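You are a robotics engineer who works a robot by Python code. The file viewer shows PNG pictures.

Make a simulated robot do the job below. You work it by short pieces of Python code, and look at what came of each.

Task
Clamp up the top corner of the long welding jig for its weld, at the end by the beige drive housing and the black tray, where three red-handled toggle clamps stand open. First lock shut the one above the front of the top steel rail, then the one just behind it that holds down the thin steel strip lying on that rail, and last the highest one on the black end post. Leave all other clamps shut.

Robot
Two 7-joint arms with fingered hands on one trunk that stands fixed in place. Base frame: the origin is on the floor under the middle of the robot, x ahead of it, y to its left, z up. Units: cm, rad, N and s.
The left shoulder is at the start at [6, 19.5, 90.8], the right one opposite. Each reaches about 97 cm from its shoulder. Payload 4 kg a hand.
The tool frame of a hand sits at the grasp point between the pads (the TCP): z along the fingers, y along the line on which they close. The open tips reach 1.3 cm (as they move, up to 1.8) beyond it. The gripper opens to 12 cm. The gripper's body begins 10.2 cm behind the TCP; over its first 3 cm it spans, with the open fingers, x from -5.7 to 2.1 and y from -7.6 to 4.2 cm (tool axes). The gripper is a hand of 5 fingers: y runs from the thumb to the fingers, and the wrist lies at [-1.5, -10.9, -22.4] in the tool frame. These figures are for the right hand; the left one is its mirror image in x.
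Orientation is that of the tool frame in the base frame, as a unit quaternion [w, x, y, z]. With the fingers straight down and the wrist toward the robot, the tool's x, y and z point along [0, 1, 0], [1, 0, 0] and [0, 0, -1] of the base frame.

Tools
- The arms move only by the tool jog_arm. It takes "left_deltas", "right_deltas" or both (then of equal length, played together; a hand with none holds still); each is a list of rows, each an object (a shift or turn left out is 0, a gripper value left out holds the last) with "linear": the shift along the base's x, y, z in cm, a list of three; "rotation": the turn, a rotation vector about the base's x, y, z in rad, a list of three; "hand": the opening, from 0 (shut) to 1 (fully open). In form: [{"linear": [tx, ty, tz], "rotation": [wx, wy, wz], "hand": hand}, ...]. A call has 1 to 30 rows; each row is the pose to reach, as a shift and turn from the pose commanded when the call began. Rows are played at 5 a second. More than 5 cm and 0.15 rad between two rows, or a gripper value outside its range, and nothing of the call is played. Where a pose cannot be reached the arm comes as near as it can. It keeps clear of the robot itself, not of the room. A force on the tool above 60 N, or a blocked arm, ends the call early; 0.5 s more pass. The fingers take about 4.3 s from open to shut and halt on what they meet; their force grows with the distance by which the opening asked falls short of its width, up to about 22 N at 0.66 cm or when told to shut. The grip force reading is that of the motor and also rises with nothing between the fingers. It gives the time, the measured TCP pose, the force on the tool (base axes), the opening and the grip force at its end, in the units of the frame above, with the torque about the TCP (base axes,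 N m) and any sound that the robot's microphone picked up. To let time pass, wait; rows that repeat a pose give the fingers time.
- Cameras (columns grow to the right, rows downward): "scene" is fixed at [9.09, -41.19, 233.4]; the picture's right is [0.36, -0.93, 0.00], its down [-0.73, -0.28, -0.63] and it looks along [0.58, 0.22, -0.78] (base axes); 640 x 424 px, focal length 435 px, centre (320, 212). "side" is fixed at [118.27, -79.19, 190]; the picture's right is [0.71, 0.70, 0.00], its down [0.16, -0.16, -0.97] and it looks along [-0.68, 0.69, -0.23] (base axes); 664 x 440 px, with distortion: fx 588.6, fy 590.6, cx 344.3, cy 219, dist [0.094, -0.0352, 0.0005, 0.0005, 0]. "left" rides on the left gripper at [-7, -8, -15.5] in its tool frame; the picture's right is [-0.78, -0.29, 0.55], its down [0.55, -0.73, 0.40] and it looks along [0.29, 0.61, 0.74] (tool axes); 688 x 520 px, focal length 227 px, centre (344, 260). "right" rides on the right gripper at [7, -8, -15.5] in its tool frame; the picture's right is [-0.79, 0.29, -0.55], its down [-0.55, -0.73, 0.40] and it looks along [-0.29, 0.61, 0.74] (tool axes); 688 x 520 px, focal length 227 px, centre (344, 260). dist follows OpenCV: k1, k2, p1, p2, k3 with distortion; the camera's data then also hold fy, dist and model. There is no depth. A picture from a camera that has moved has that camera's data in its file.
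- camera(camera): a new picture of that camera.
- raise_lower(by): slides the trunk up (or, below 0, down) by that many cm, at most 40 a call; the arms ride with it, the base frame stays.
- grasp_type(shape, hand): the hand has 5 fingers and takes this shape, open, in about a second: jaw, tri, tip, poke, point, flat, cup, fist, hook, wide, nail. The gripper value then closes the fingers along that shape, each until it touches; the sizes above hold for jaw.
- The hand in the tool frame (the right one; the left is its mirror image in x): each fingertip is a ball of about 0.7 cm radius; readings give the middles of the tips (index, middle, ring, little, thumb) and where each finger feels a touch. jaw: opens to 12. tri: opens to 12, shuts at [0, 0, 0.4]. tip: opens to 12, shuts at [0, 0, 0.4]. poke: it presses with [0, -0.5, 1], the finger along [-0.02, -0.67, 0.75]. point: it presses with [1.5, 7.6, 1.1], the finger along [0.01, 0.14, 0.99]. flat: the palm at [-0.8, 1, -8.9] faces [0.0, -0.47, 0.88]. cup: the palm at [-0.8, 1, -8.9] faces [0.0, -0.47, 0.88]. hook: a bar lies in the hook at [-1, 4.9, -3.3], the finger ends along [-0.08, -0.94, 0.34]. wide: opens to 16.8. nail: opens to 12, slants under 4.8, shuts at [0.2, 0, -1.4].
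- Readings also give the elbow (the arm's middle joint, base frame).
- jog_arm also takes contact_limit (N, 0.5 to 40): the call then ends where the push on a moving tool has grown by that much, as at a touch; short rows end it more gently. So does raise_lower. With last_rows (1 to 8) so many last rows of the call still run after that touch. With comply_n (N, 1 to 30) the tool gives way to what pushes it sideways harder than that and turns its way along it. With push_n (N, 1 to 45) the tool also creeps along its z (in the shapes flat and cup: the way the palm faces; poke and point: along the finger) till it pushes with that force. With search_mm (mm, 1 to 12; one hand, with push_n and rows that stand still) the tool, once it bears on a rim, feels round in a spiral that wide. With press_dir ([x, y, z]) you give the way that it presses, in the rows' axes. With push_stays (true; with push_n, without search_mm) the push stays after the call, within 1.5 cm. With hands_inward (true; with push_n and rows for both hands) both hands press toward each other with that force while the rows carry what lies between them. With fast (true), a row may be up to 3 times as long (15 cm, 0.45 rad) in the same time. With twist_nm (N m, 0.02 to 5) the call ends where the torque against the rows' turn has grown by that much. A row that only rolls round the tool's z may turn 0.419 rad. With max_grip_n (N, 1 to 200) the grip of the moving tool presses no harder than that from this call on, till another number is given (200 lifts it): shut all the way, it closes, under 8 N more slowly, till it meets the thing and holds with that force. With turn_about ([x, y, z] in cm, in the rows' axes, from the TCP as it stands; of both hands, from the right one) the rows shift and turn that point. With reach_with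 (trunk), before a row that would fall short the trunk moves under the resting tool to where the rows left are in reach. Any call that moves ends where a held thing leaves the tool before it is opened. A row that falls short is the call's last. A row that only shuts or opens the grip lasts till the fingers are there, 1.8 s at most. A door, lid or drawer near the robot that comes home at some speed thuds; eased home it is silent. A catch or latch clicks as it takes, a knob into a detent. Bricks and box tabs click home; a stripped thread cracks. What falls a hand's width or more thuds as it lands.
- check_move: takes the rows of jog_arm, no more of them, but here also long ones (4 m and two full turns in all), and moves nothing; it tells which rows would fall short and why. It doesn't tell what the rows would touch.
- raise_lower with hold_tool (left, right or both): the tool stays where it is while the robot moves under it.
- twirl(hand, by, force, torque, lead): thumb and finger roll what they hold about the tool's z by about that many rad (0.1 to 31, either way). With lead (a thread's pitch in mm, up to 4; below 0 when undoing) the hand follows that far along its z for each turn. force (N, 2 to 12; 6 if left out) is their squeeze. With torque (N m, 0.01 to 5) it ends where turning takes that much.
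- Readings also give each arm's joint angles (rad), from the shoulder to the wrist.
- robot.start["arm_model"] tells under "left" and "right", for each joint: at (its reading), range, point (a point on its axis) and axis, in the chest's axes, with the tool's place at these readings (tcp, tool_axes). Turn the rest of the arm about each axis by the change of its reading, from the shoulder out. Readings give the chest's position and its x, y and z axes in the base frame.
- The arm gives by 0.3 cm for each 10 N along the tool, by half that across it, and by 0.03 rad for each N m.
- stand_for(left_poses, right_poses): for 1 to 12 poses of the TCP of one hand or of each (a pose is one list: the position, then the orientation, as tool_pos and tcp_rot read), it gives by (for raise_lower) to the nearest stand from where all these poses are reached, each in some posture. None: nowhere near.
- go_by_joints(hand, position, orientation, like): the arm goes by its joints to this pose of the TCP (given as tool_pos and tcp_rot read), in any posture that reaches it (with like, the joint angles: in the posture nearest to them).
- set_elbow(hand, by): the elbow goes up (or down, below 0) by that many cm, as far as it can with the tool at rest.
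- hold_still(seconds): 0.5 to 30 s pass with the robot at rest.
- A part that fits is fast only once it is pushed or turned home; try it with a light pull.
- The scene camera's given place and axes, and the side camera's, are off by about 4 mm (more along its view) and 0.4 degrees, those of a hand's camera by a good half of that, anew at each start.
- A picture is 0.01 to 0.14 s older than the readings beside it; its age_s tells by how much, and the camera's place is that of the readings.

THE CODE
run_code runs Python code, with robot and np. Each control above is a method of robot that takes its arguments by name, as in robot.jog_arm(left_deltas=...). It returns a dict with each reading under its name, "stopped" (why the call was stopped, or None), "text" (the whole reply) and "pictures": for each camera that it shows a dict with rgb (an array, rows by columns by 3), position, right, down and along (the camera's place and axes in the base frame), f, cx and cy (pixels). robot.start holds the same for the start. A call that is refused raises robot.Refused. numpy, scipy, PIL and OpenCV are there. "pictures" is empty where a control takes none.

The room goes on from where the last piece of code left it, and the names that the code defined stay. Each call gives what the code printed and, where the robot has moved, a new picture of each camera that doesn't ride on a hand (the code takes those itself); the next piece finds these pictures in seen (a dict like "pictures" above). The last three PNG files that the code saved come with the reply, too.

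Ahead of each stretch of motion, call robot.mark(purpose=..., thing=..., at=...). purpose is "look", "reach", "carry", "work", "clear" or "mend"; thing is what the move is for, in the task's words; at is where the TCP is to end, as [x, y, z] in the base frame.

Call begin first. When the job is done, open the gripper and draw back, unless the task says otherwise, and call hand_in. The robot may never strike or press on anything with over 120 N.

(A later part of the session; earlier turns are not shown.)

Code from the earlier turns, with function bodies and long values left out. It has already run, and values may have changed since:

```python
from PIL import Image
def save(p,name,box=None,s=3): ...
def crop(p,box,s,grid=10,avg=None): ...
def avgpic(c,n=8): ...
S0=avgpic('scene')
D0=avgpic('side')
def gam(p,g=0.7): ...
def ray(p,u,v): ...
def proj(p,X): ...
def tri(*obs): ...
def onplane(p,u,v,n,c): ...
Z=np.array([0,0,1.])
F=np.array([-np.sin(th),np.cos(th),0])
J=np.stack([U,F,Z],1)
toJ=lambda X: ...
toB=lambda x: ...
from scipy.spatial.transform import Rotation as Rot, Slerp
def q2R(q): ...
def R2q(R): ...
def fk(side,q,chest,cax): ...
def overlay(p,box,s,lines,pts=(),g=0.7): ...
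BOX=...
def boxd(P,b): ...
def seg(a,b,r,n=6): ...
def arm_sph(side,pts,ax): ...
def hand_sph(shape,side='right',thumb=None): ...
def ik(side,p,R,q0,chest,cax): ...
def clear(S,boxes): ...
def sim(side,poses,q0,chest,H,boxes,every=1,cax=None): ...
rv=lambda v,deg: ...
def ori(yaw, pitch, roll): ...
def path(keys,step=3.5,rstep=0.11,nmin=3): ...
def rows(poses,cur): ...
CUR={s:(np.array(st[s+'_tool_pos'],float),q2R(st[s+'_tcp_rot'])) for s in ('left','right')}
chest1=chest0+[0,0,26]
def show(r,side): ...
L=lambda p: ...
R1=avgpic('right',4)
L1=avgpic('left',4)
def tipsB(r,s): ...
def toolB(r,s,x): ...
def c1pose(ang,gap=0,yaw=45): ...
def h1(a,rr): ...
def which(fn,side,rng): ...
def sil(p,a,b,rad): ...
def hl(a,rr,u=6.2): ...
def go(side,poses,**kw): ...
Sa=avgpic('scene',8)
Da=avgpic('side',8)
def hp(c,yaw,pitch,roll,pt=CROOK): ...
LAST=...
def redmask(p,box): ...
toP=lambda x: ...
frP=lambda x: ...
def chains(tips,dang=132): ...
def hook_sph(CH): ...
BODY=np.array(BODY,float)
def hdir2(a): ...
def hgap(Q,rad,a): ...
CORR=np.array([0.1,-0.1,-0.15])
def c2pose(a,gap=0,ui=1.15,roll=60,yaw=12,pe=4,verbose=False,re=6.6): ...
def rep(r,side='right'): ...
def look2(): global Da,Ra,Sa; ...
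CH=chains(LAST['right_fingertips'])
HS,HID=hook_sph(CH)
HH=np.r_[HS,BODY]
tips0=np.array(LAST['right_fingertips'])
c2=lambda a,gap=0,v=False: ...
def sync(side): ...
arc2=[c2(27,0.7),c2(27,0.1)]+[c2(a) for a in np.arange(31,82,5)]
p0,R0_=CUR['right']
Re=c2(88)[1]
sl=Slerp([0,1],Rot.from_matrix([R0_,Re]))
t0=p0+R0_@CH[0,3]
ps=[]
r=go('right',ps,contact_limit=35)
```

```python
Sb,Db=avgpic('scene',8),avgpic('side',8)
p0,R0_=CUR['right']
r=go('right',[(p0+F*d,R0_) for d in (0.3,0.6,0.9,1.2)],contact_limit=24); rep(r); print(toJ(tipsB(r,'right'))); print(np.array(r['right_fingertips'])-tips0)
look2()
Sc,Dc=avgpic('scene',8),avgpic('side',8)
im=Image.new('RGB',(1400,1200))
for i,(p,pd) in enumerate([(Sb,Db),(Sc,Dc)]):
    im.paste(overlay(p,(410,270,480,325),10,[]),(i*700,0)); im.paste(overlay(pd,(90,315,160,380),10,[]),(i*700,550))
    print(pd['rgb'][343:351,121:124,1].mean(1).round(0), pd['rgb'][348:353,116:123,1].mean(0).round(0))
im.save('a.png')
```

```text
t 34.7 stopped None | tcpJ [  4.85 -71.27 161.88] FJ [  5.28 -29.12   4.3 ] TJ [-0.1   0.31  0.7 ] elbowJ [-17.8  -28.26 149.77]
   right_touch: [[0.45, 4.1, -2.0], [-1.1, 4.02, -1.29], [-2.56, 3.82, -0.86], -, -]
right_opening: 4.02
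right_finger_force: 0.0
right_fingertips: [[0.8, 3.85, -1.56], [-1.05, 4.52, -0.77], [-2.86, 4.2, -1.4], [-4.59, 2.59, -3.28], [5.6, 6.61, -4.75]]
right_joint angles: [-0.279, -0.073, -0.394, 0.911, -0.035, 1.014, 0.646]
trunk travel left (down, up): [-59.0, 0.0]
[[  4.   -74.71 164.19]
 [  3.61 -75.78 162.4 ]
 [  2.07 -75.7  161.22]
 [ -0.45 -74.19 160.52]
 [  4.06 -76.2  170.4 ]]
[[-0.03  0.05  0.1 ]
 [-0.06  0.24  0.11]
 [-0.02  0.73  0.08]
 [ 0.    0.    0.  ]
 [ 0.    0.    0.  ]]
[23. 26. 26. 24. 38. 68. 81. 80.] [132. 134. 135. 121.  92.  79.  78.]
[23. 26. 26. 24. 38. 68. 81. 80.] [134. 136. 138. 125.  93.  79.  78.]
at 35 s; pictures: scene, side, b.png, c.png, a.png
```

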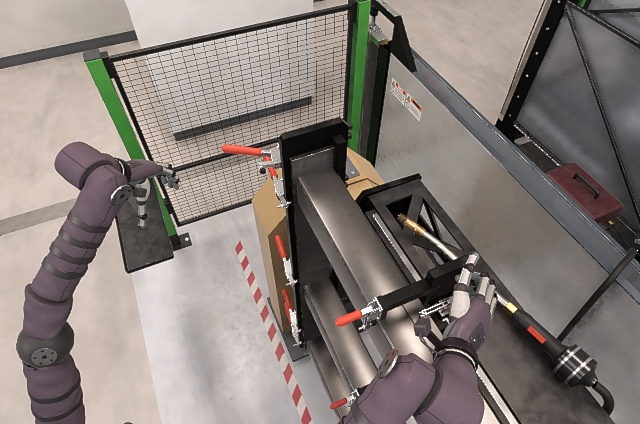

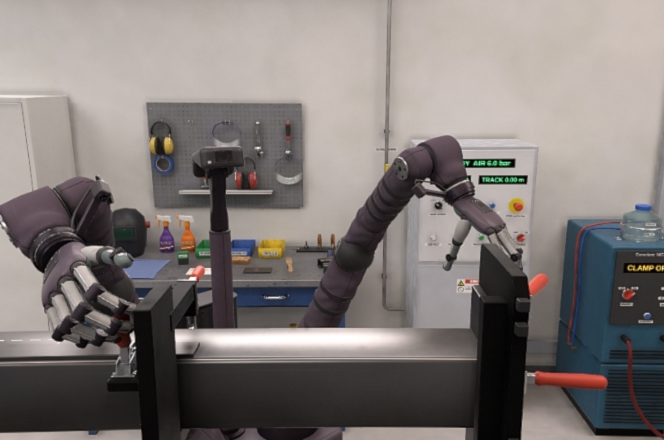

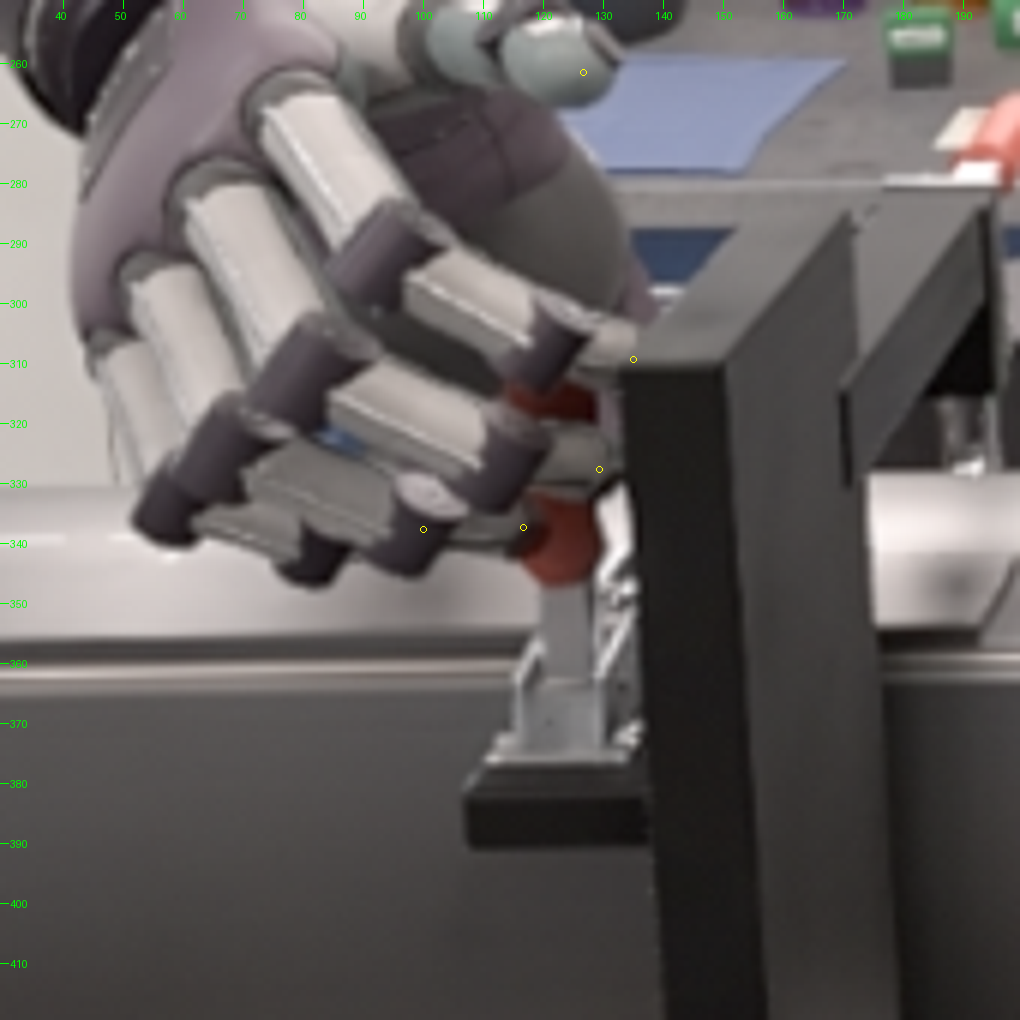

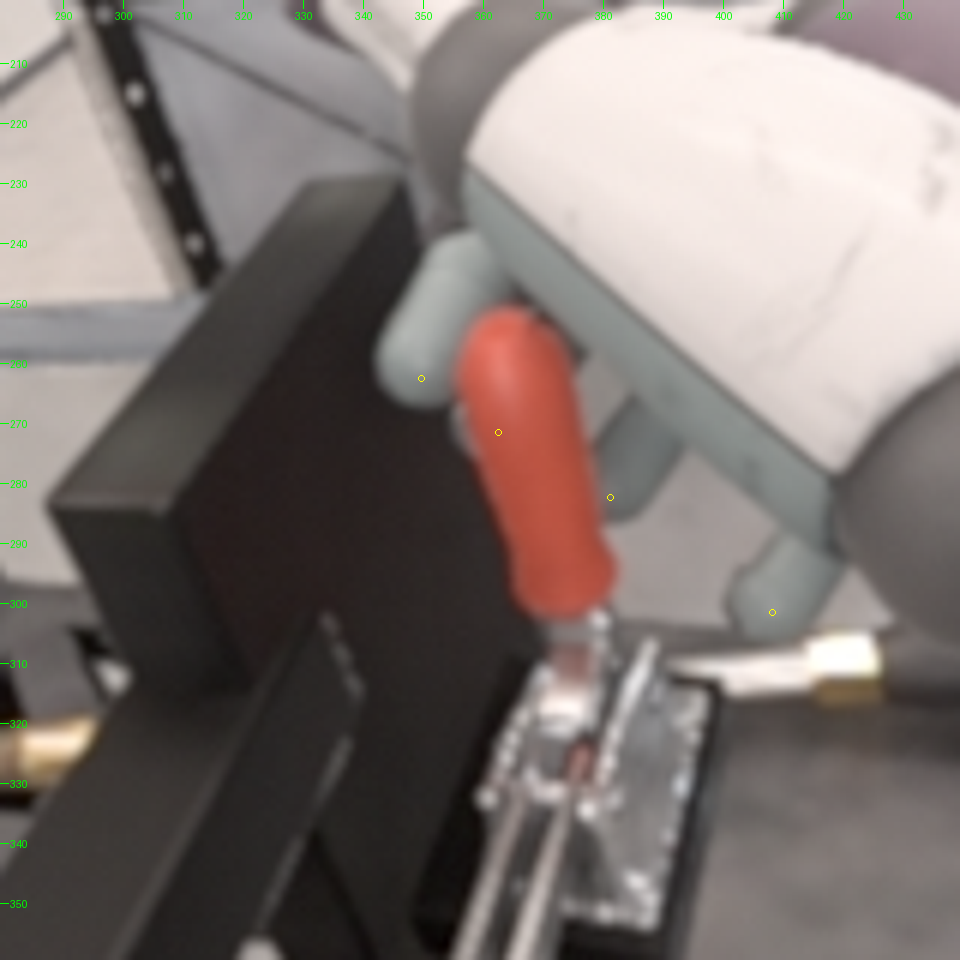

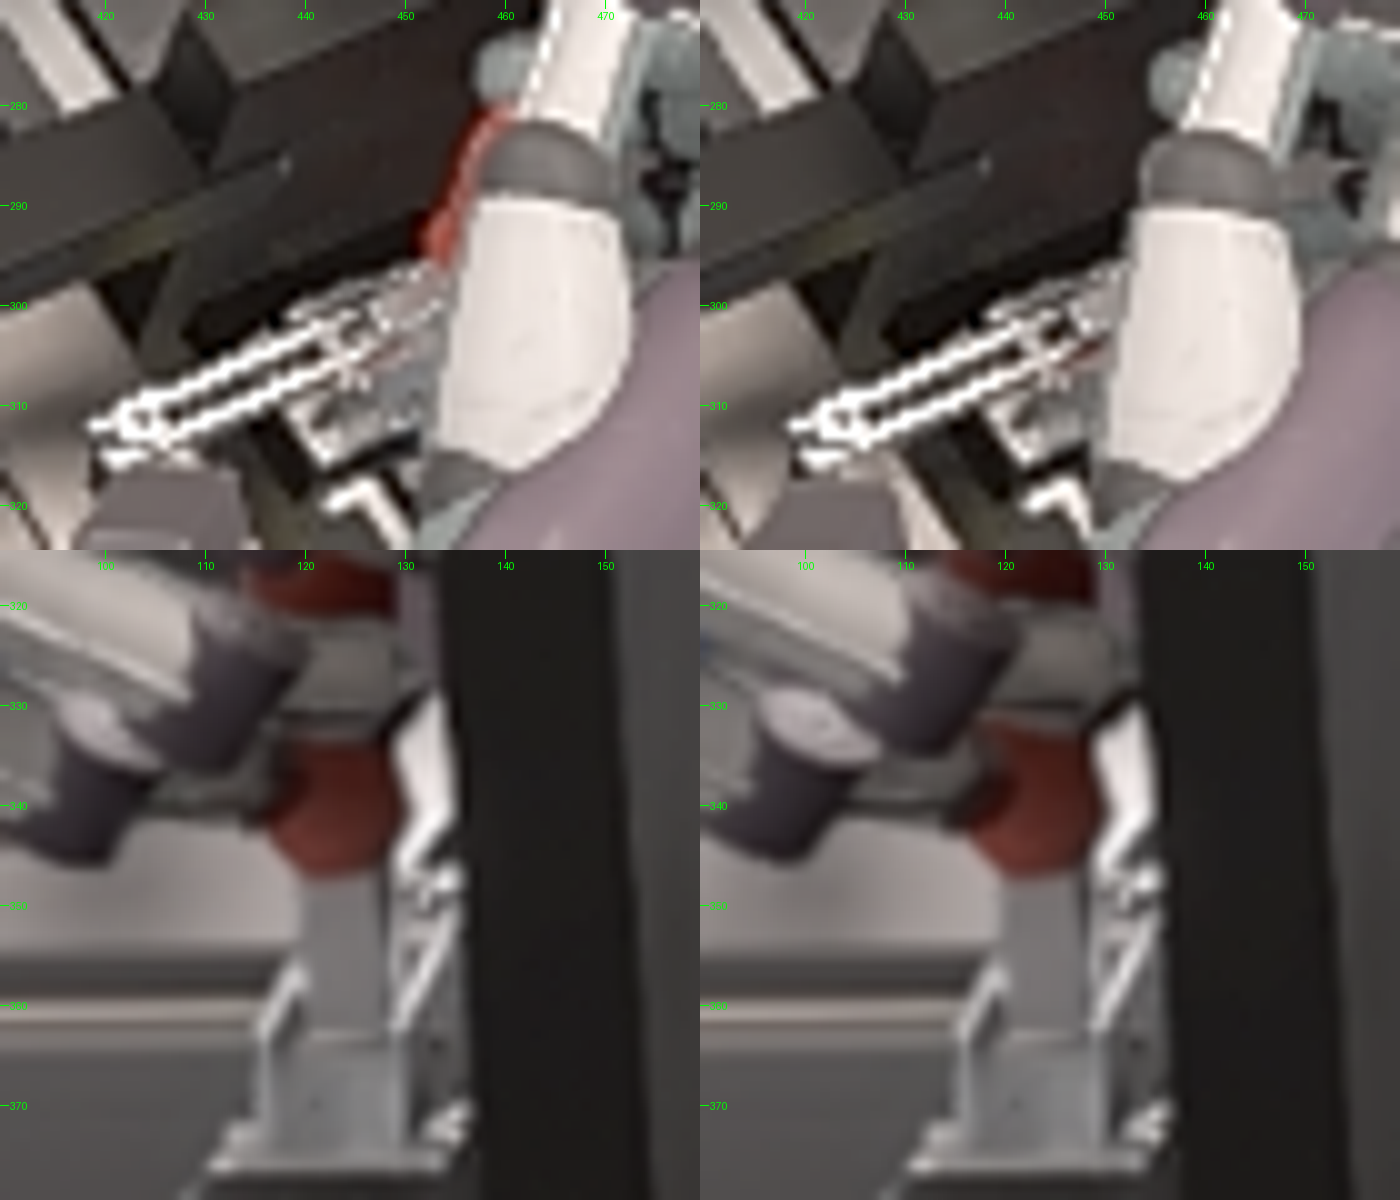

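```python
X,e=tri((S0,225.5,147.2),(D0,541.5,279),(L1,340,93.5),(R1,235.5+1.5,160.3+1.5)); print('open tip',toJ(X),e); o_t=toJ(X)
X,e=tri((S0,260,152),(L1,408.5,10),(R1,276+1.5,186+1.5)); print('open base',toJ(X),e); o_b=toJ(X)
X,e=tri((D0,600.5,381.7),(L1,380,118.7),(R1,260.3+1.5,208+1.5)); print('shut tip',toJ(X),e); s_t=toJ(X)
X,e=tri((S0,274,177),(D0,536,377.5),(L1,432.5,106.5),(R1,266+1.5,227.5+1.5)); print('shut base',toJ(X),e); s_b=toJ(X)
an=lambda v:np.degrees(np.arctan2(v[1],v[0])); print(an(o_t-o_b),an(s_t-s_b),np.linalg.norm(o_t-o_b),np.linalg.norm(s_t-s_b))
d=np.radians(an(o_t-o_b)-an(s_t-s_b)); R2d=np.array([[np.cos(d),-np.sin(d)],[np.sin(d),np.cos(d)]])
pv=np.linalg.solve(np.eye(2)-R2d,((o_t+o_b)/2)[:2]-R2d@((s_t+s_b)/2)[:2]); print('pivot',pv,np.linalg.norm(o_t[:2]-pv),an(o_t[:2]-pv),an(s_t[:2]-pv))
PV3=np.r_[pv,(o_t[2]+o_b[2])/2]
MX=np.array([-1,1,1.])
CHL=chains(tips0)*MX; HSL,HIDL=hook_sph(CHL); BODYL=BODY*np.r_[MX,1]
def hgap3(Q,rad,a):
    a=np.radians(a); h=np.array([np.cos(a),np.sin(a),0]); s=np.clip((Q-PV3)@h,0,12.6); v=PV3+s[:,None]*h-Q; d=np.linalg.norm(v,axis=1); return d-rad-0.95,s,v/d[:,None]
def c3place(a,R,ref,rr=11,dz=0):
    RJ=J.T@R; ar=np.radians(a); h=np.array([np.cos(ar),np.sin(ar),0]); t=np.array([np.sin(ar),-np.cos(ar),0]); P=(HSL[:,:3]-ref)@RJ.T
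    for off in np.arange(5,-2,-0.02):
        o=PV3+h*rr-t*off+[0,0,dz]; g,s,n=hgap3(P+o,HSL[:,3],a)
        if g.min()<=0: break
    k=g.argmin(); B=(BODYL[:,:3]-ref)@RJ.T+o
    w=(np.array([1.5,-10.9,-22.4])-ref)@RJ.T+o
    return o,off,HIDL[k],s[k],n[k],min(hgap3(B,BODYL[:,3],a)[0].min(),(boxd(B,BOX['c3body'])-BODYL[:,3]).min()),np.linalg.norm(w-[18,9.6,116.8]),t
for roll,yaw,pitch in ((-25,20,-18),(-30,30,-18),(-30,30,-28),(-45,35,-15),(-60,35,-12),(-75,35,-8),(-90,40,-5)):
    R=ori(yaw,pitch,roll); print(roll,yaw,pitch,'rot',round(np.degrees(Rot.from_matrix(R@CUR['left'][1].T).magnitude())))
    out=[c3place(-4,R,CHL[1,2],10.5,dz) for dz in np.arange(-2.5,2.6,0.5)]
    print('  off',np.array([o[1] for o in out])); print('  fin',[int(o[2][0]*10+o[2][1]) for o in out],'r',np.array([o[3] for o in out]).round(1)); print('  body',np.array([o[5] for o in out]).round(1),'wrist',round(out[5][6],1))
```

```text
open tip [ 60.88 -46.78 158.23] [0.19, 0.16, 0.22, 0.13]
open base [ 55.78 -54.18 158.4 ] [0.02, 0.04, 0.05]
shut tip [ 66.32 -58.41 146.45] [0.15, 0.14, 0.22]
shut base [ 57.34 -57.44 146.51] [0.06, 0.25, 0.19, 0.25]
55.47826545540726 -6.128707684930552 8.992153739528367 9.032826706858831
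pivot [ 53.83 -57.14] 12.53021633118799 55.80115583672824 -5.806358512335768
-25 20 -18 rot 58
  off [0.64 0.96 1.2  1.42 1.66 1.74 1.66 1.42 1.28 1.12 0.92]
  fin [1, 1, 1, 11, 11, 11, 11, 12, 12, 12, 12] r [ 8.9  8.7  8.7 10.6 10.5 10.5 10.5 10.2  9.9  9.5  9.4]
  body [1.4 2.  2.5 3.  3.4 3.8 4.2 4.5 4.9 5.2 5.5] wrist 71.6
-30 30 -18 rot 59
  off [0.92 1.28 1.42 1.44 1.66 1.74 1.66 1.5  1.42 1.32 1.08]
  fin [1, 1, 1, 1, 11, 11, 11, 12, 12, 12, 12] r [ 8.9  8.8  8.8  8.8 10.5 10.5 10.5  9.9  9.3  9.1  9.1]
  body [1.8 2.4 2.9 3.4 3.8 4.2 4.5 4.7 5.  5.2 5.4] wrist 69.9
-30 30 -28 rot 68
  off [0.6  1.02 1.2  1.42 1.66 1.74 1.66 1.66 1.66 1.6  1.36]
  fin [1, 1, 1, 11, 11, 11, 11, 12, 12, 12, 12] r [ 8.8  8.8  8.8 10.5 10.5 10.5 10.5  9.5  9.1  9.1  9.1]
  body [2.  2.6 3.1 3.5 3.9 4.2 4.5 4.8 5.1 5.3 5.4] wrist 67.4
-45 35 -15 rot 66
  off [1.06 1.28 1.34 1.42 1.66 1.74 1.66 1.58 1.54 1.36 0.92]
  fin [1, 1, 1, 11, 11, 11, 11, 12, 12, 12, 12] r [ 9.1  9.1  9.1 10.5 10.5 10.5 10.5  9.3  8.8  8.8  8.8]
  body [2.8 3.3 3.8 4.3 4.8 5.3 5.5 5.7 6.  6.2 6.2] wrist 69.4
-60 35 -12 rot 75
  off [0.92 1.06 1.08 1.42 1.66 1.74 1.66 1.58 1.44 1.1  0.52]
  fin [1, 1, 1, 11, 11, 11, 11, 12, 12, 12, 22] r [ 9.5  9.5  9.5 10.5 10.5 10.5 10.5  8.6  8.6  8.6  9.4]
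  body [3.4 3.9 4.3 4.9 5.5 5.9 6.3 6.7 7.  7.1 6.6] wrist 69.3
-75 35 -8 rot 84
  off [0.76 0.88 0.9  1.42 1.66 1.74 1.66 1.48 1.2  0.82 0.74]
  fin [1, 1, 11, 11, 11, 11, 11, 12, 12, 21, 21] r [ 9.9  9.9 10.5 10.5 10.5 10.5 10.5  8.5  8.5 10.4 10.4]
  body [3.6 4.  4.5 5.2 5.7 6.2 6.6 6.9 7.  6.6 6.6] wrist 69.2
-90 40 -5 rot 96
  off [0.56 0.68 0.9  1.42 1.66 1.74 1.66 1.42 1.02 1.08 1.  ]
  fin [1, 1, 11, 11, 11, 11, 11, 11, 21, 21, 21] r [10.2 10.2 10.5 10.5 10.5 10.5 10.5 10.5  9.9  9.9  9.9]
  body [3.6 4.1 4.6 5.3 5.8 6.2 6.6 6.9 6.6 6.6 6.5] wrist 67.7
at 35 s; pictures: none, as the robot has not moved
```

```python
p0,R0_=CUR['right']
keys=[(p0,R0_),(p0+toB([-0.1,-1.6,0]),R0_),(p0+toB([-1.0,-3.2,0.5]),R0_),(p0+toB([-4.5,-2.9,2.8]),R0_),(p0+toB([-8,3,5]),ori(24,2,50)),(p0+toB([-10,25,4.5]),ori(30,-5,35))]
p5=path(keys[:4],step=1.3)[:-2]; p5+=path([p5[-1]]+keys[4:],step=3.3)
sim('right',p5,LAST['right_joint angles'],chest1,HH,BOX,every=2)
print([float(round(hgap(toJ(HH[:,:3]@R.T+p)-CORR,HH[:,3],90)[0].min(),2)) for p,R in p5])
print(np.linalg.norm(np.diff([p0]+[p for p,R in p5],axis=0),axis=1))
c=robot.check_move(right_deltas=rows(p5,CUR['right'])); print(c['text'])
if 'every row is in reach' in c['text']:
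    robot.mark(purpose='clear',thing='toggle clamp that holds down the thin steel strip',at=L(p5[-1][0]))
    r=go('right',p5)
S3=avgpic('scene',6); D3=avgpic('side',6)
crop(gam(S3),(330,245,500,345),8).save('a.png'); crop(gam(D3),(80,250,230,400),7).save('b.png')
```

```text
0 tcp [  4.78 -70.99 162.1 ] wr [-14. -58. 171.] el [-17. -29. 150.] q [-0.27 -0.05 -0.41  0.88 -0.01  1.02  0.65] e0.0 ('rail', 8.0) ('post', 0.5)
2 tcp [  4.21 -73.06 162.28] wr [-15. -60. 171.] el [-14. -31. 149.] q [-0.19  0.07 -0.51  0.69  0.21  1.11  0.56] e0.0 ('rail', 8.2) ('post', 1.1)
4 tcp [  2.72 -74.2  163.27] wr [-16. -61. 172.] el [-12. -35. 148.] q [ 0.04  0.22 -0.51  0.4   0.43  1.28  0.52] e0.0 ('rail', 9.2) ('post', 2.5)
6 tcp [  0.93 -73.34 164.47] wr [-18. -60. 173.] el [-11. -38. 146.] q [ 0.27  0.31 -0.3   0.14  0.42  1.43  0.56] e0.0 ('rail', 10.4) ('post', 4.5)
8 tcp [ -2.1  -69.35 166.74] wr [-21. -56. 175.] el [-13. -36. 147.] q [ 0.32  0.22 -0.09  0.15  0.27  1.49  0.53] e0.0 ('rail', 12.7) ('post', 7.8)
10 tcp [ -4.68 -64.62 167.09] wr [-24. -51. 176.] el [-13. -30. 150.] q [-0.74  0.19 -2.    0.43  1.15  1.54  0.28] e0.0 ('rail', 13.4) ('rail', 9.5)
12 tcp [ -6.05 -59.06 167.05] wr [-22. -47. 176.] el [-11. -25. 151.] q [-1.31  0.3  -2.57  0.66  1.25  1.59  0.11] e5.5 ('rail', 15.0) ('rail', 10.0)
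14 tcp [ -6.24 -52.75 166.91] wr [-10. -35. 177.] el [-14. -11. 151.] q [-2.25  0.54 -2.57  1.06  0.65  1.41  0.06] e25.2 ('c1handle', 15.4) ('rail', 11.0)
16 tcp [ -5.5  -46.76 166.66] wr [ -9. -30. 177.] el [-13.  -7. 150.] q [-2.25  0.66 -2.57  1.17  0.59  1.38  0.04] e21.9 ('c1handle', 17.2) ('c1handle', 12.3)
17 tcp [ -5.25 -45.52 166.6 ] wr [ -8. -29. 177.] el [-13.  -6. 150.] q [-2.25  0.69 -2.57  1.19  0.58  1.38  0.04] e21.1 ('c1handle', 17.7) ('c1handle', 12.1)
[-0.78, -0.58, 0.15, 0.94, 1.57, 2.28, 2.52, 3.36, 5.4, 7.48, 9.42, 11.35, 13.49, 15.85, 18.42, 21.19, 23.39, 24.46]
[0.46 0.93 1.26 1.14 1.05 1.29 1.14 2.44 3.07 2.73 2.7  2.8  2.94 3.09
 3.24 3.4  2.64 1.26]
every row is in reach
right fingertips at the last pose, as now bent (base frame): [[30.5, -37.7, 169.9], [31.1, -39.2, 168.7], [30.2, -40.8, 167.9], [27.4, -42.1, 167.6], [31.4, -36.0, 175.9]]
t 39.7 stopped None | tcpJ [ -5.21 -45.69 166.65] FJ [0.57 0.   0.1 ] TJ [ 0.01 -0.02 -0.04] elbowJ [-28.87 -13.08 145.88]
at 40 s; pictures: scene, side, a.png, b.png
```

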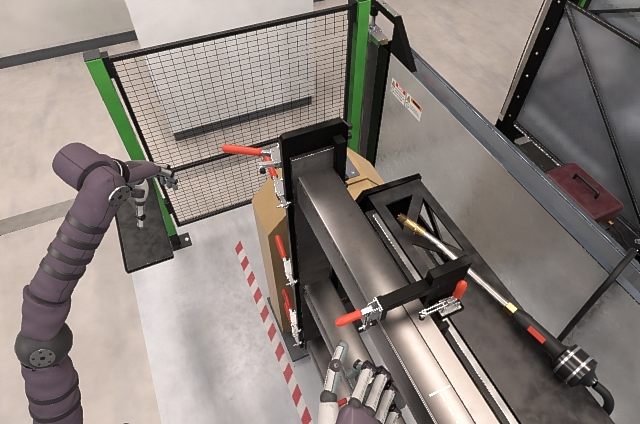

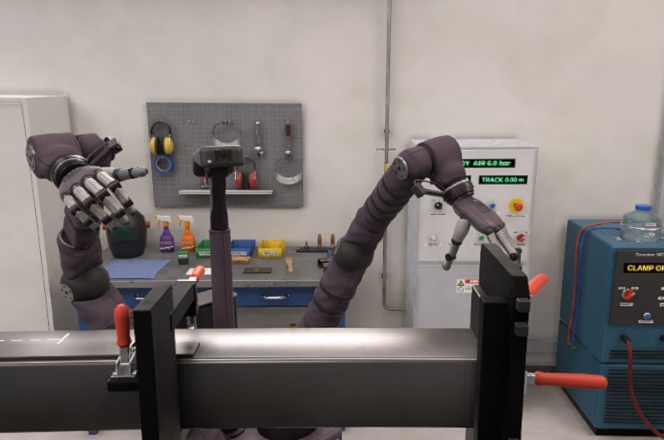

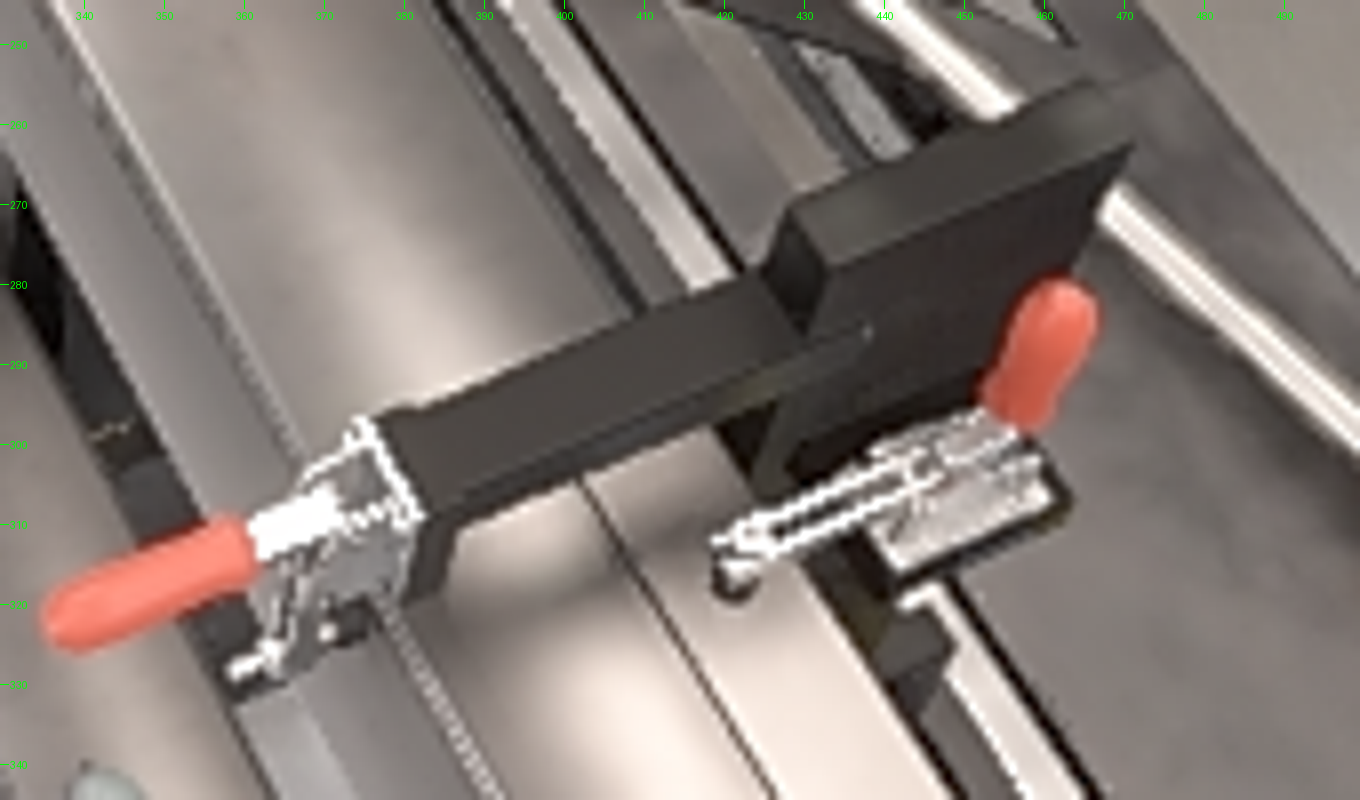

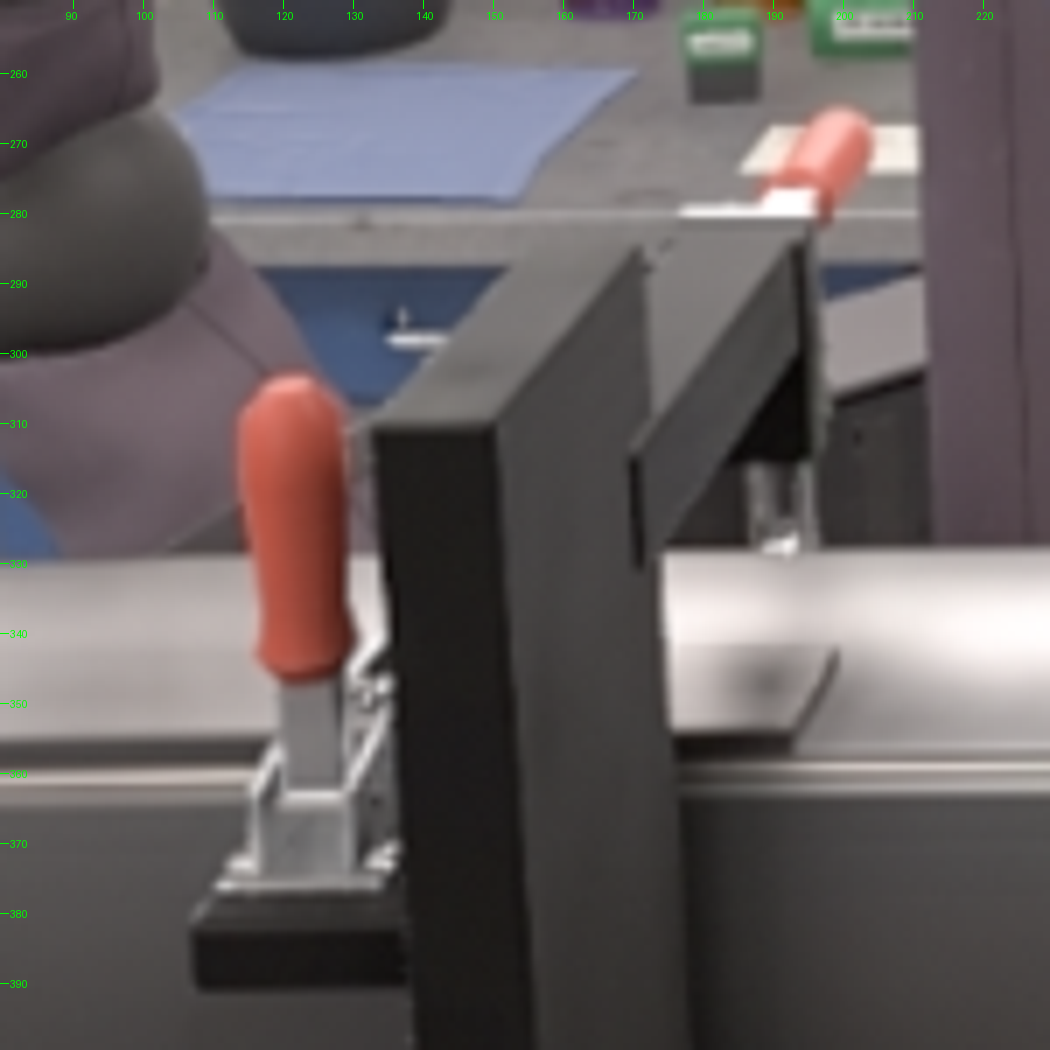

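```python
print('c2 shut',toJ(tri((S3,462,284),(D3,121.3,310.5))[0]),toJ(tri((S3,456.7,294),(D3,123,343.5))[0]))
sync('left')
def c3(a,gap=0,v=False):
    R=rv(Z,np.interp(a,[-2,56],[0,28]))@ori(30,-28,-30)
    o,off,fid,s,n,cb,wd,t=c3place(a,R,CHL[1,2],11.2,0.55)
    if v: print(a,fid,'r%.1f'%s,n,'body %.1f wrist %.1f'%(cb,wd))
    return toB(o-t*gap+CORR)-R@CHL[1,2],R
for a in range(56,-10,-10): c3(a,0,True)
pre3=c3(55.8,1.5); print(toJ(CUR['left'][0]),toJ(pre3[0]))
HHL=np.r_[HSL,BODYL]
Rh=Slerp([0,1],Rot.from_matrix([CUR['left'][1],pre3[1]]))(0.85).as_matrix()
p6=path([CUR['left'],(pre3[0]+toB([-1,4.5,0]),Rh),pre3])
OP3={'c3arm':((49,53.5),(-58,-51.5),(157.3,159.3))}
q=sim('left',p6,LAST['left_joint angles'],chest1,HHL,{**BOX,**OP3},every=2)
print([float(round(hgap3(toJ(HHL[:,:3]@R.T+p)-CORR,HHL[:,3],55.8)[0].min(),2)) for p,R in p6])
arc3=[c3(55.8,0.7)]+[c3(a) for a in np.arange(55.8,0,-4.5)]
q=sim('left',arc3+[c3(-6),c3(-12)],q,chest1,HHL,BOX,every=2)
print(robot.check_move(left_deltas=rows(p6+arc3+[c3(-12)],CUR['left']))['text'])
```

```text
c2 shut [  2.49 -74.8  164.11] [  2.5  -74.92 160.12]
56 [1 1] r11.2 [ 0.79 -0.53 -0.31] body 6.2 wrist 57.9
46 [1 1] r11.2 [ 0.68 -0.66 -0.31] body 6.1 wrist 59.0
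36 [1 1] r11.2 [ 0.56 -0.77 -0.31] body 5.9 wrist 60.4
26 [1 1] r11.2 [ 0.42 -0.85 -0.31] body 5.7 wrist 62.2
16 [1 1] r11.2 [ 0.26 -0.91 -0.31] body 5.5 wrist 64.1
6 [1 1] r11.2 [ 0.1  -0.94 -0.31] body 5.3 wrist 66.2
-4 [1 2] r10.8 [-0.07 -1.   -0.06] body 4.9 wrist 68.2
[ 54.62 -26.99 152.49] [ 52.85 -47.86 154.63]
0 tcp [ 54.32 -27.31 152.62] wr [ 48. -18. 175.] el [ 31.   2. 149.] q [-0.41  0.38  0.28  0.71 -0.72  1.61  0.34] e0.0 ('c3arm', 27.0) ('c3arm', 14.8)
2 tcp [ 53.11 -29.27 153.23] wr [ 45. -17. 173.] el [ 30.   7. 150.] q [-0.41  0.22  0.25  0.99 -0.69  1.36  0.52] e0.0 ('c3arm', 27.2) ('c3arm', 13.8)
4 tcp [ 52.26 -32.08 153.8 ] wr [ 43. -16. 171.] el [ 29.  11. 151.] q [-0.41  0.12  0.23  1.22 -0.73  1.09  0.72] e0.0 ('c3arm', 26.5) ('c3arm', 12.6)
6 tcp [ 51.86 -35.37 154.23] wr [ 41. -17. 168.] el [ 28.  13. 151.] q [-0.42  0.06  0.2   1.42 -0.88  0.83  0.99] e0.0 ('c3arm', 24.9) ('c3arm', 11.3)
8 tcp [ 51.76 -39.   154.51] wr [ 40. -19. 164.] el [ 28.  13. 151.] q [-0.42  0.05  0.16  1.59 -1.2   0.6   1.42] e0.0 ('c3arm', 22.4) ('c3arm', 10.0)
10 tcp [ 51.83 -42.83 154.62] wr [ 39. -22. 160.] el [ 29.  12. 150.] q [-0.4   0.08  0.11  1.7  -1.76  0.48  2.07] e0.0 ('c3arm', 19.5) ('c3arm', 8.0)
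12 tcp [ 52.6  -46.94 154.63] wr [ 39. -26. 156.] el [ 30.   9. 150.] q [-0.36  0.17  0.09  1.67 -2.24  0.52  2.61] e0.0 ('c3arm', 15.6) ('c3arm', 4.7)
13 tcp [ 52.85 -47.86 154.63] wr [ 39. -27. 155.] el [ 31.   8. 150.] q [-0.35  0.2   0.1   1.66 -2.31  0.54  2.69] e0.0 ('c3arm', 14.7) ('c3arm', 4.0)
[10.55, 10.48, 10.39, 10.29, 10.18, 10.05, 9.07, 7.91, 6.74, 5.59, 4.5, 3.27, 2.04, 1.46]
0 tcp [ 53.51 -48.31 154.63] wr [ 40. -28. 155.] el [ 31.   8. 150.] q [-0.35  0.22  0.09  1.63 -2.32  0.53  2.69] e0.0 ('p2clamp', 17.8) ('c3body', 7.4)
2 tcp [ 54.81 -48.94 154.63] wr [ 42. -28. 155.] el [ 32.   7. 149.] q [-0.31  0.24  0.09  1.58 -2.38  0.45  2.74] e0.0 ('p2clamp', 17.4) ('c3body', 6.7)
4 tcp [ 56.17 -49.58 154.63] wr [ 45. -27. 155.] el [ 33.   7. 149.] q [-0.22  0.27  0.12  1.5  -2.54  0.3   2.87] e0.0 ('c3body', 17.3) ('c3body', 6.0)
6 tcp [ 57.39 -50.43 154.63] wr [ 48. -28. 155.] el [ 35.   6. 148.] q [-0.05  0.33  0.27  1.4  -2.72  0.18  3.  ] e0.0 ('c3body', 16.9) ('c3body', 5.4)
8 tcp [ 58.42 -51.47 154.63] wr [ 50. -28. 155.] el [ 38.   5. 146.] q [ 0.12  0.42  0.49  1.29 -2.82  0.09  3.  ] e0.0 ('c3body', 16.2) ('c3body', 4.9)
10 tcp [ 59.25 -52.65 154.63] wr [ 53. -29. 155.] el [ 41.   4. 143.] q [ 0.2   0.52  0.63  1.17 -2.86 -0.    2.94] e0.0 ('c3body', 15.3) ('c3body', 4.6)
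12 tcp [ 59.85 -53.95 154.63] wr [ 56. -29. 155.] el [ 42.   2. 141.] q [ 0.21  0.62  0.7   1.04 -2.86 -0.11  2.87] e0.0 ('c3body', 14.2) ('c3body', 4.5)
14 tcp [ 60.26 -55.97 154.63] wr [ 58. -31. 155.] el [ 43.  -2. 139.] q [ 0.13  0.73  0.67  0.85 -2.85 -0.24  2.82] e0.0 ('c3body', 12.5) ('c3body', 4.6)
15 tcp [ 60.26 -57.1  154.63] wr [ 58. -32. 155.] el [ 43.  -3. 139.] q [ 0.08  0.76  0.62  0.78 -2.84 -0.26  2.83] e0.0 ('c3body', 11.4) ('c3body', 3.7)
every row is in reach
left fingertips at the last pose, as now bent (base frame): [[87.7, 2.6, 159.3], [88.5, 3.7, 158.2], [89.0, 5.2, 157.4], [88.7, 7.5, 157.1], [78.1, 0.7, 150.1]]
at 40 s; pictures: scene, side
```

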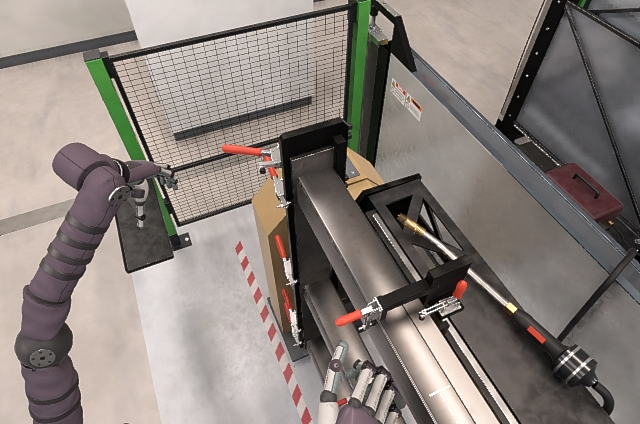

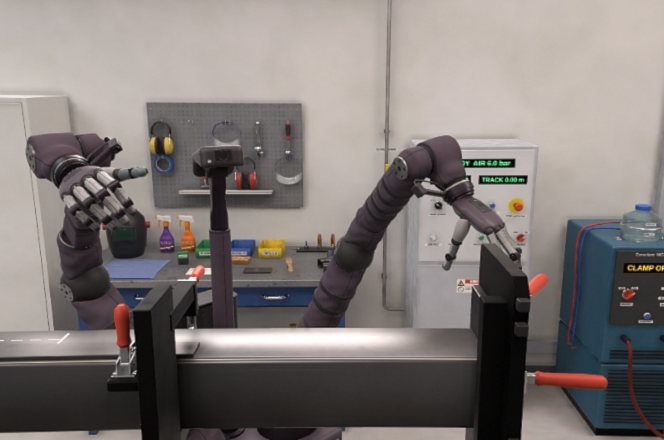

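```python
for roll,yaw,pitch in ((-20,34,-24),(-25,36,-24),(-15,32,-25)):
    R=ori(yaw,pitch,roll); out=[c3place(-4,R,CHL[1,2],11.2,dz) for dz in np.arange(-2.5,2.6,0.5)]
    print(roll,yaw,pitch,'off',np.array([o[1] for o in out]),'body',np.array([o[5] for o in out]).round(1)[[3,5,7]],'wrist',round(out[5][6],1))
def c3(a,gap=0,v=False):
    R=ori(np.interp(a,[-2,56],[35,40]),np.interp(a,[-2,56],[-25,-15]),-22)
    o,off,fid,s,n,cb,wd,t=c3place(a,R,CHL[1,2],float(np.interp(a,[0,56],[11.0,10.3])),float(np.interp(a,[0,56],[0.35,0])))
    if v: print(a,fid,'r%.1f'%s,n,'body %.1f wrist %.1f'%(cb,wd))
    return toB(o-t*gap+CORR)-R@CHL[1,2],R
for a in range(56,-10,-10): c3(a,0,True)
pre3=c3(55.8,1.5)
Rh=Slerp([0,1],Rot.from_matrix([CUR['left'][1],pre3[1]]))(0.8).as_matrix()
p6=path([CUR['left'],(pre3[0]+toB([-0.8,4.5,0]),Rh),pre3])
q=sim('left',p6,LAST['left_joint angles'],chest1,HHL,{**BOX,**OP3},every=2)
print([float(round(hgap3(toJ(HHL[:,:3]@R.T+p)-CORR,HHL[:,3],55.8)[0].min(),2)) for p,R in p6])
arc3=[c3(55.8,0.7)]+[c3(a) for a in np.arange(55.8,0,-4.5)]
q=sim('left',arc3+[c3(-6),c3(-12)],q,chest1,HHL,BOX,every=2)
print(robot.check_move(left_deltas=rows(p6+arc3+[c3(-12)],CUR['left']))['text'])
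```

```text
-20 34 -24 off [0.96 1.36 1.6  1.66 1.66 1.74 1.66 1.6  1.56 1.52 1.34] body [2.7 3.4 3.8] wrist 68.5
-25 36 -24 off [1.   1.38 1.56 1.58 1.66 1.74 1.66 1.64 1.64 1.6  1.36] body [3.2 3.8 4.2] wrist 68.2
-15 32 -25 off [0.9  1.28 1.58 1.68 1.66 1.74 1.66 1.56 1.52 1.48 1.32] body [2.3 2.9 3.5] wrist 68.4
56 [1 1] r10.3 [ 0.83 -0.56  0.  ] body 5.7 wrist 62.5
46 [1 1] r10.4 [ 0.72 -0.69 -0.04] body 5.4 wrist 63.2
36 [1 1] r10.6 [ 0.59 -0.81 -0.07] body 5.2 wrist 64.0
26 [1 1] r10.7 [ 0.44 -0.89 -0.11] body 5.0 wrist 65.0
16 [1 1] r10.8 [ 0.27 -0.95 -0.14] body 4.7 wrist 66.1
6 [1 1] r10.9 [ 0.1  -0.98 -0.18] body 4.4 wrist 67.1
-4 [1 1] r11.0 [-0.07 -0.98 -0.2 ] body 3.6 wrist 68.2
0 tcp [ 54.18 -27.62 152.64] wr [ 48. -18. 175.] el [ 31.   2. 149.] q [-0.41  0.38  0.28  0.69 -0.72  1.61  0.33] e0.0 ('c3arm', 26.8) ('c3arm', 14.5)
2 tcp [ 52.54 -31.09 153.32] wr [ 46. -18. 173.] el [ 30.   6. 150.] q [-0.4   0.26  0.27  0.94 -0.66  1.35  0.49] e0.0 ('c3arm', 25.9) ('c3arm', 12.1)
4 tcp [ 51.58 -35.56 153.87] wr [ 44. -18. 170.] el [ 29.   8. 150.] q [-0.4   0.19  0.25  1.14 -0.65  1.05  0.65] e0.0 ('c3arm', 23.9) ('c3arm', 9.5)
6 tcp [ 51.27 -40.31 154.12] wr [ 44. -20. 166.] el [ 29.   9. 150.] q [-0.4   0.15  0.22  1.32 -0.72  0.72  0.85] e0.0 ('c3arm', 21.0) ('c3arm', 7.3)
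8 tcp [ 51.8  -44.9  154.13] wr [ 44. -23. 162.] el [ 30.   9. 150.] q [-0.42  0.18  0.13  1.44 -0.94  0.42  1.16] e0.0 ('c3arm', 17.5) ('c3arm', 4.7)
9 tcp [ 52.05 -45.91 154.13] wr [ 44. -23. 162.] el [ 30.   8. 150.] q [-0.44  0.19  0.09  1.46 -1.02  0.36  1.26] e0.0 ('c3arm', 16.7) ('c3arm', 4.0)
[10.38, 10.0, 9.58, 9.2, 7.85, 6.31, 4.86, 3.52, 2.16, 1.49]
0 tcp [ 52.71 -46.36 154.13] wr [ 45. -24. 162.] el [ 30.   8. 150.] q [-0.43  0.21  0.1   1.43 -0.99  0.36  1.22] e0.0 ('c3body', 20.3) ('c3body', 7.3)
2 tcp [ 54.07 -47.1  154.14] wr [ 47. -24. 161.] el [ 31.   7. 150.] q [-0.39  0.24  0.12  1.38 -0.95  0.34  1.17] e0.0 ('c3body', 19.6) ('c3body', 6.6)
4 tcp [ 55.55 -47.99 154.15] wr [ 48. -25. 161.] el [ 31.   6. 149.] q [-0.35  0.28  0.14  1.33 -0.9   0.3   1.12] e0.0 ('c3body', 18.9) ('c3body', 6.0)
6 tcp [ 56.9  -49.1  154.16] wr [ 50. -26. 160.] el [ 32.   4. 149.] q [-0.31  0.32  0.18  1.28 -0.86  0.27  1.07] e0.0 ('c3body', 18.0) ('c3body', 5.4)
8 tcp [ 58.08 -50.45 154.17] wr [ 51. -27. 159.] el [ 33.   3. 148.] q [-0.27  0.38  0.22  1.22 -0.84  0.25  1.02] e0.0 ('c3body', 16.8) ('c3body', 4.7)
10 tcp [ 59.04 -51.96 154.18] wr [ 53. -28. 159.] el [ 34.   1. 147.] q [-0.24  0.43  0.26  1.15 -0.82  0.23  0.98] e0.0 ('c3body', 15.5) ('c3body', 4.3)
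12 tcp [ 59.77 -53.62 154.19] wr [ 54. -30. 158.] el [ 35.  -0. 146.] q [-0.22  0.49  0.3   1.08 -0.82  0.22  0.95] e0.0 ('c3body', 13.9) ('c3body', 4.2)
14 tcp [ 60.25 -56.04 154.19] wr [ 54. -32. 157.] el [ 36.  -3. 145.] q [-0.22  0.58  0.35  0.96 -0.83  0.23  0.92] e0.0 ('c3body', 11.6) ('c3body', 3.2)
15 tcp [ 60.28 -57.03 154.19] wr [ 54. -33. 157.] el [ 36.  -4. 144.] q [-0.22  0.62  0.37  0.91 -0.84  0.25  0.91] e0.0 ('c3body', 10.7) ('c3body', 2.5)
every row is in reach
left fingertips at the last pose, as now bent (base frame): [[87.8, 2.7, 158.7], [88.4, 4.0, 157.8], [88.7, 5.6, 157.1], [88.1, 7.9, 157.2], [78.1, 0.8, 149.7]]
at 40 s; pictures: scene, side
```

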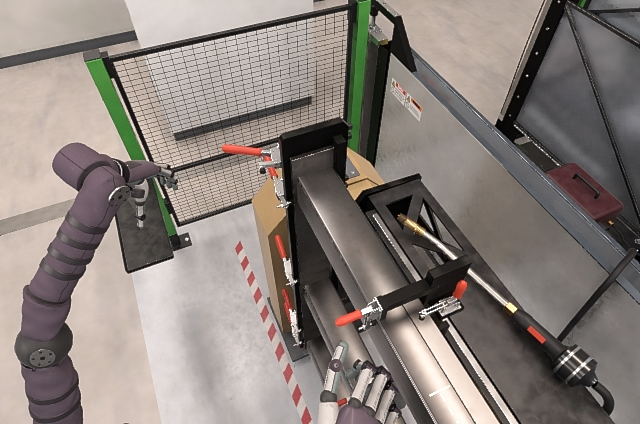

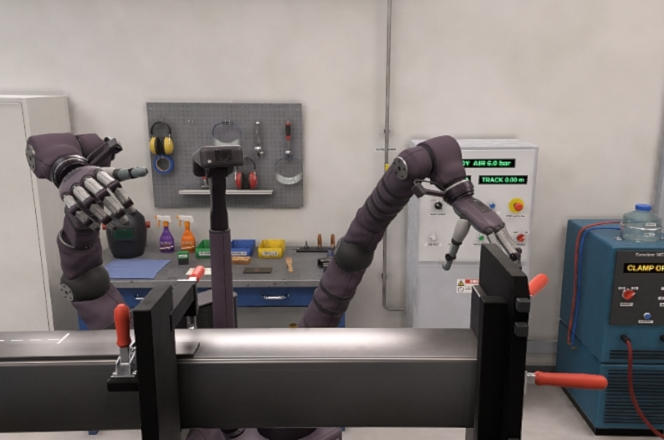

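```python
robot.mark(purpose='reach',thing='highest toggle clamp on the black end post',at=L(pre3[0]))
r=robot.grasp_type(shape='hook',hand='left'); LAST=r
r=go('left',p6); rep(r,'left'); print(toJ(pre3[0]),toJ(tipsB(r,'left')))
tipsL0=np.array(r['left_fingertips'])
def look3():
    global Sa,Da,La
    Sa=avgpic('scene',4); Da=avgpic('side',4); La=avgpic('left',3); ln=[toolB(LAST,'left',c) for c in CHL]
    overlay(Sa,(180,95,320,215),8,ln,[]).save('a.png')
    overlay(Da,(470,220,664,410),5.5,ln,[]).save('b.png')
    save(gam(La),'c.png',None,2)
look3()
```

```text
t 44.5 stopped None | tcpJ [ 51.83 -45.87 154.15] FJ [-1.27 -0.    0.6 ] TJ [0.03 0.01 0.01] elbowJ [ 29.73   8.35 150.57]
left_opening: 4.01
left_finger_force: 0.1
left_fingertips: [[-0.6, 3.78, -1.71], [0.97, 4.14, -0.92], [2.84, 3.49, -1.55], [4.62, 2.53, -3.24], [-5.69, 6.68, -4.69]]
left_joint angles: [-0.447, 0.185, 0.086, 1.466, -1.025, 0.361, 1.267]
trunk travel left (down, up): [-59.0, 0.0]
[ 52.05 -45.91 154.13] [[ 53.97 -46.47 157.7 ]
 [ 55.38 -46.47 156.59]
 [ 56.21 -44.8  155.67]
 [ 56.7  -42.24 155.3 ]
 [ 52.25 -47.91 163.88]]
at 45 s; pictures: scene, side, a.png, b.png, c.png
```

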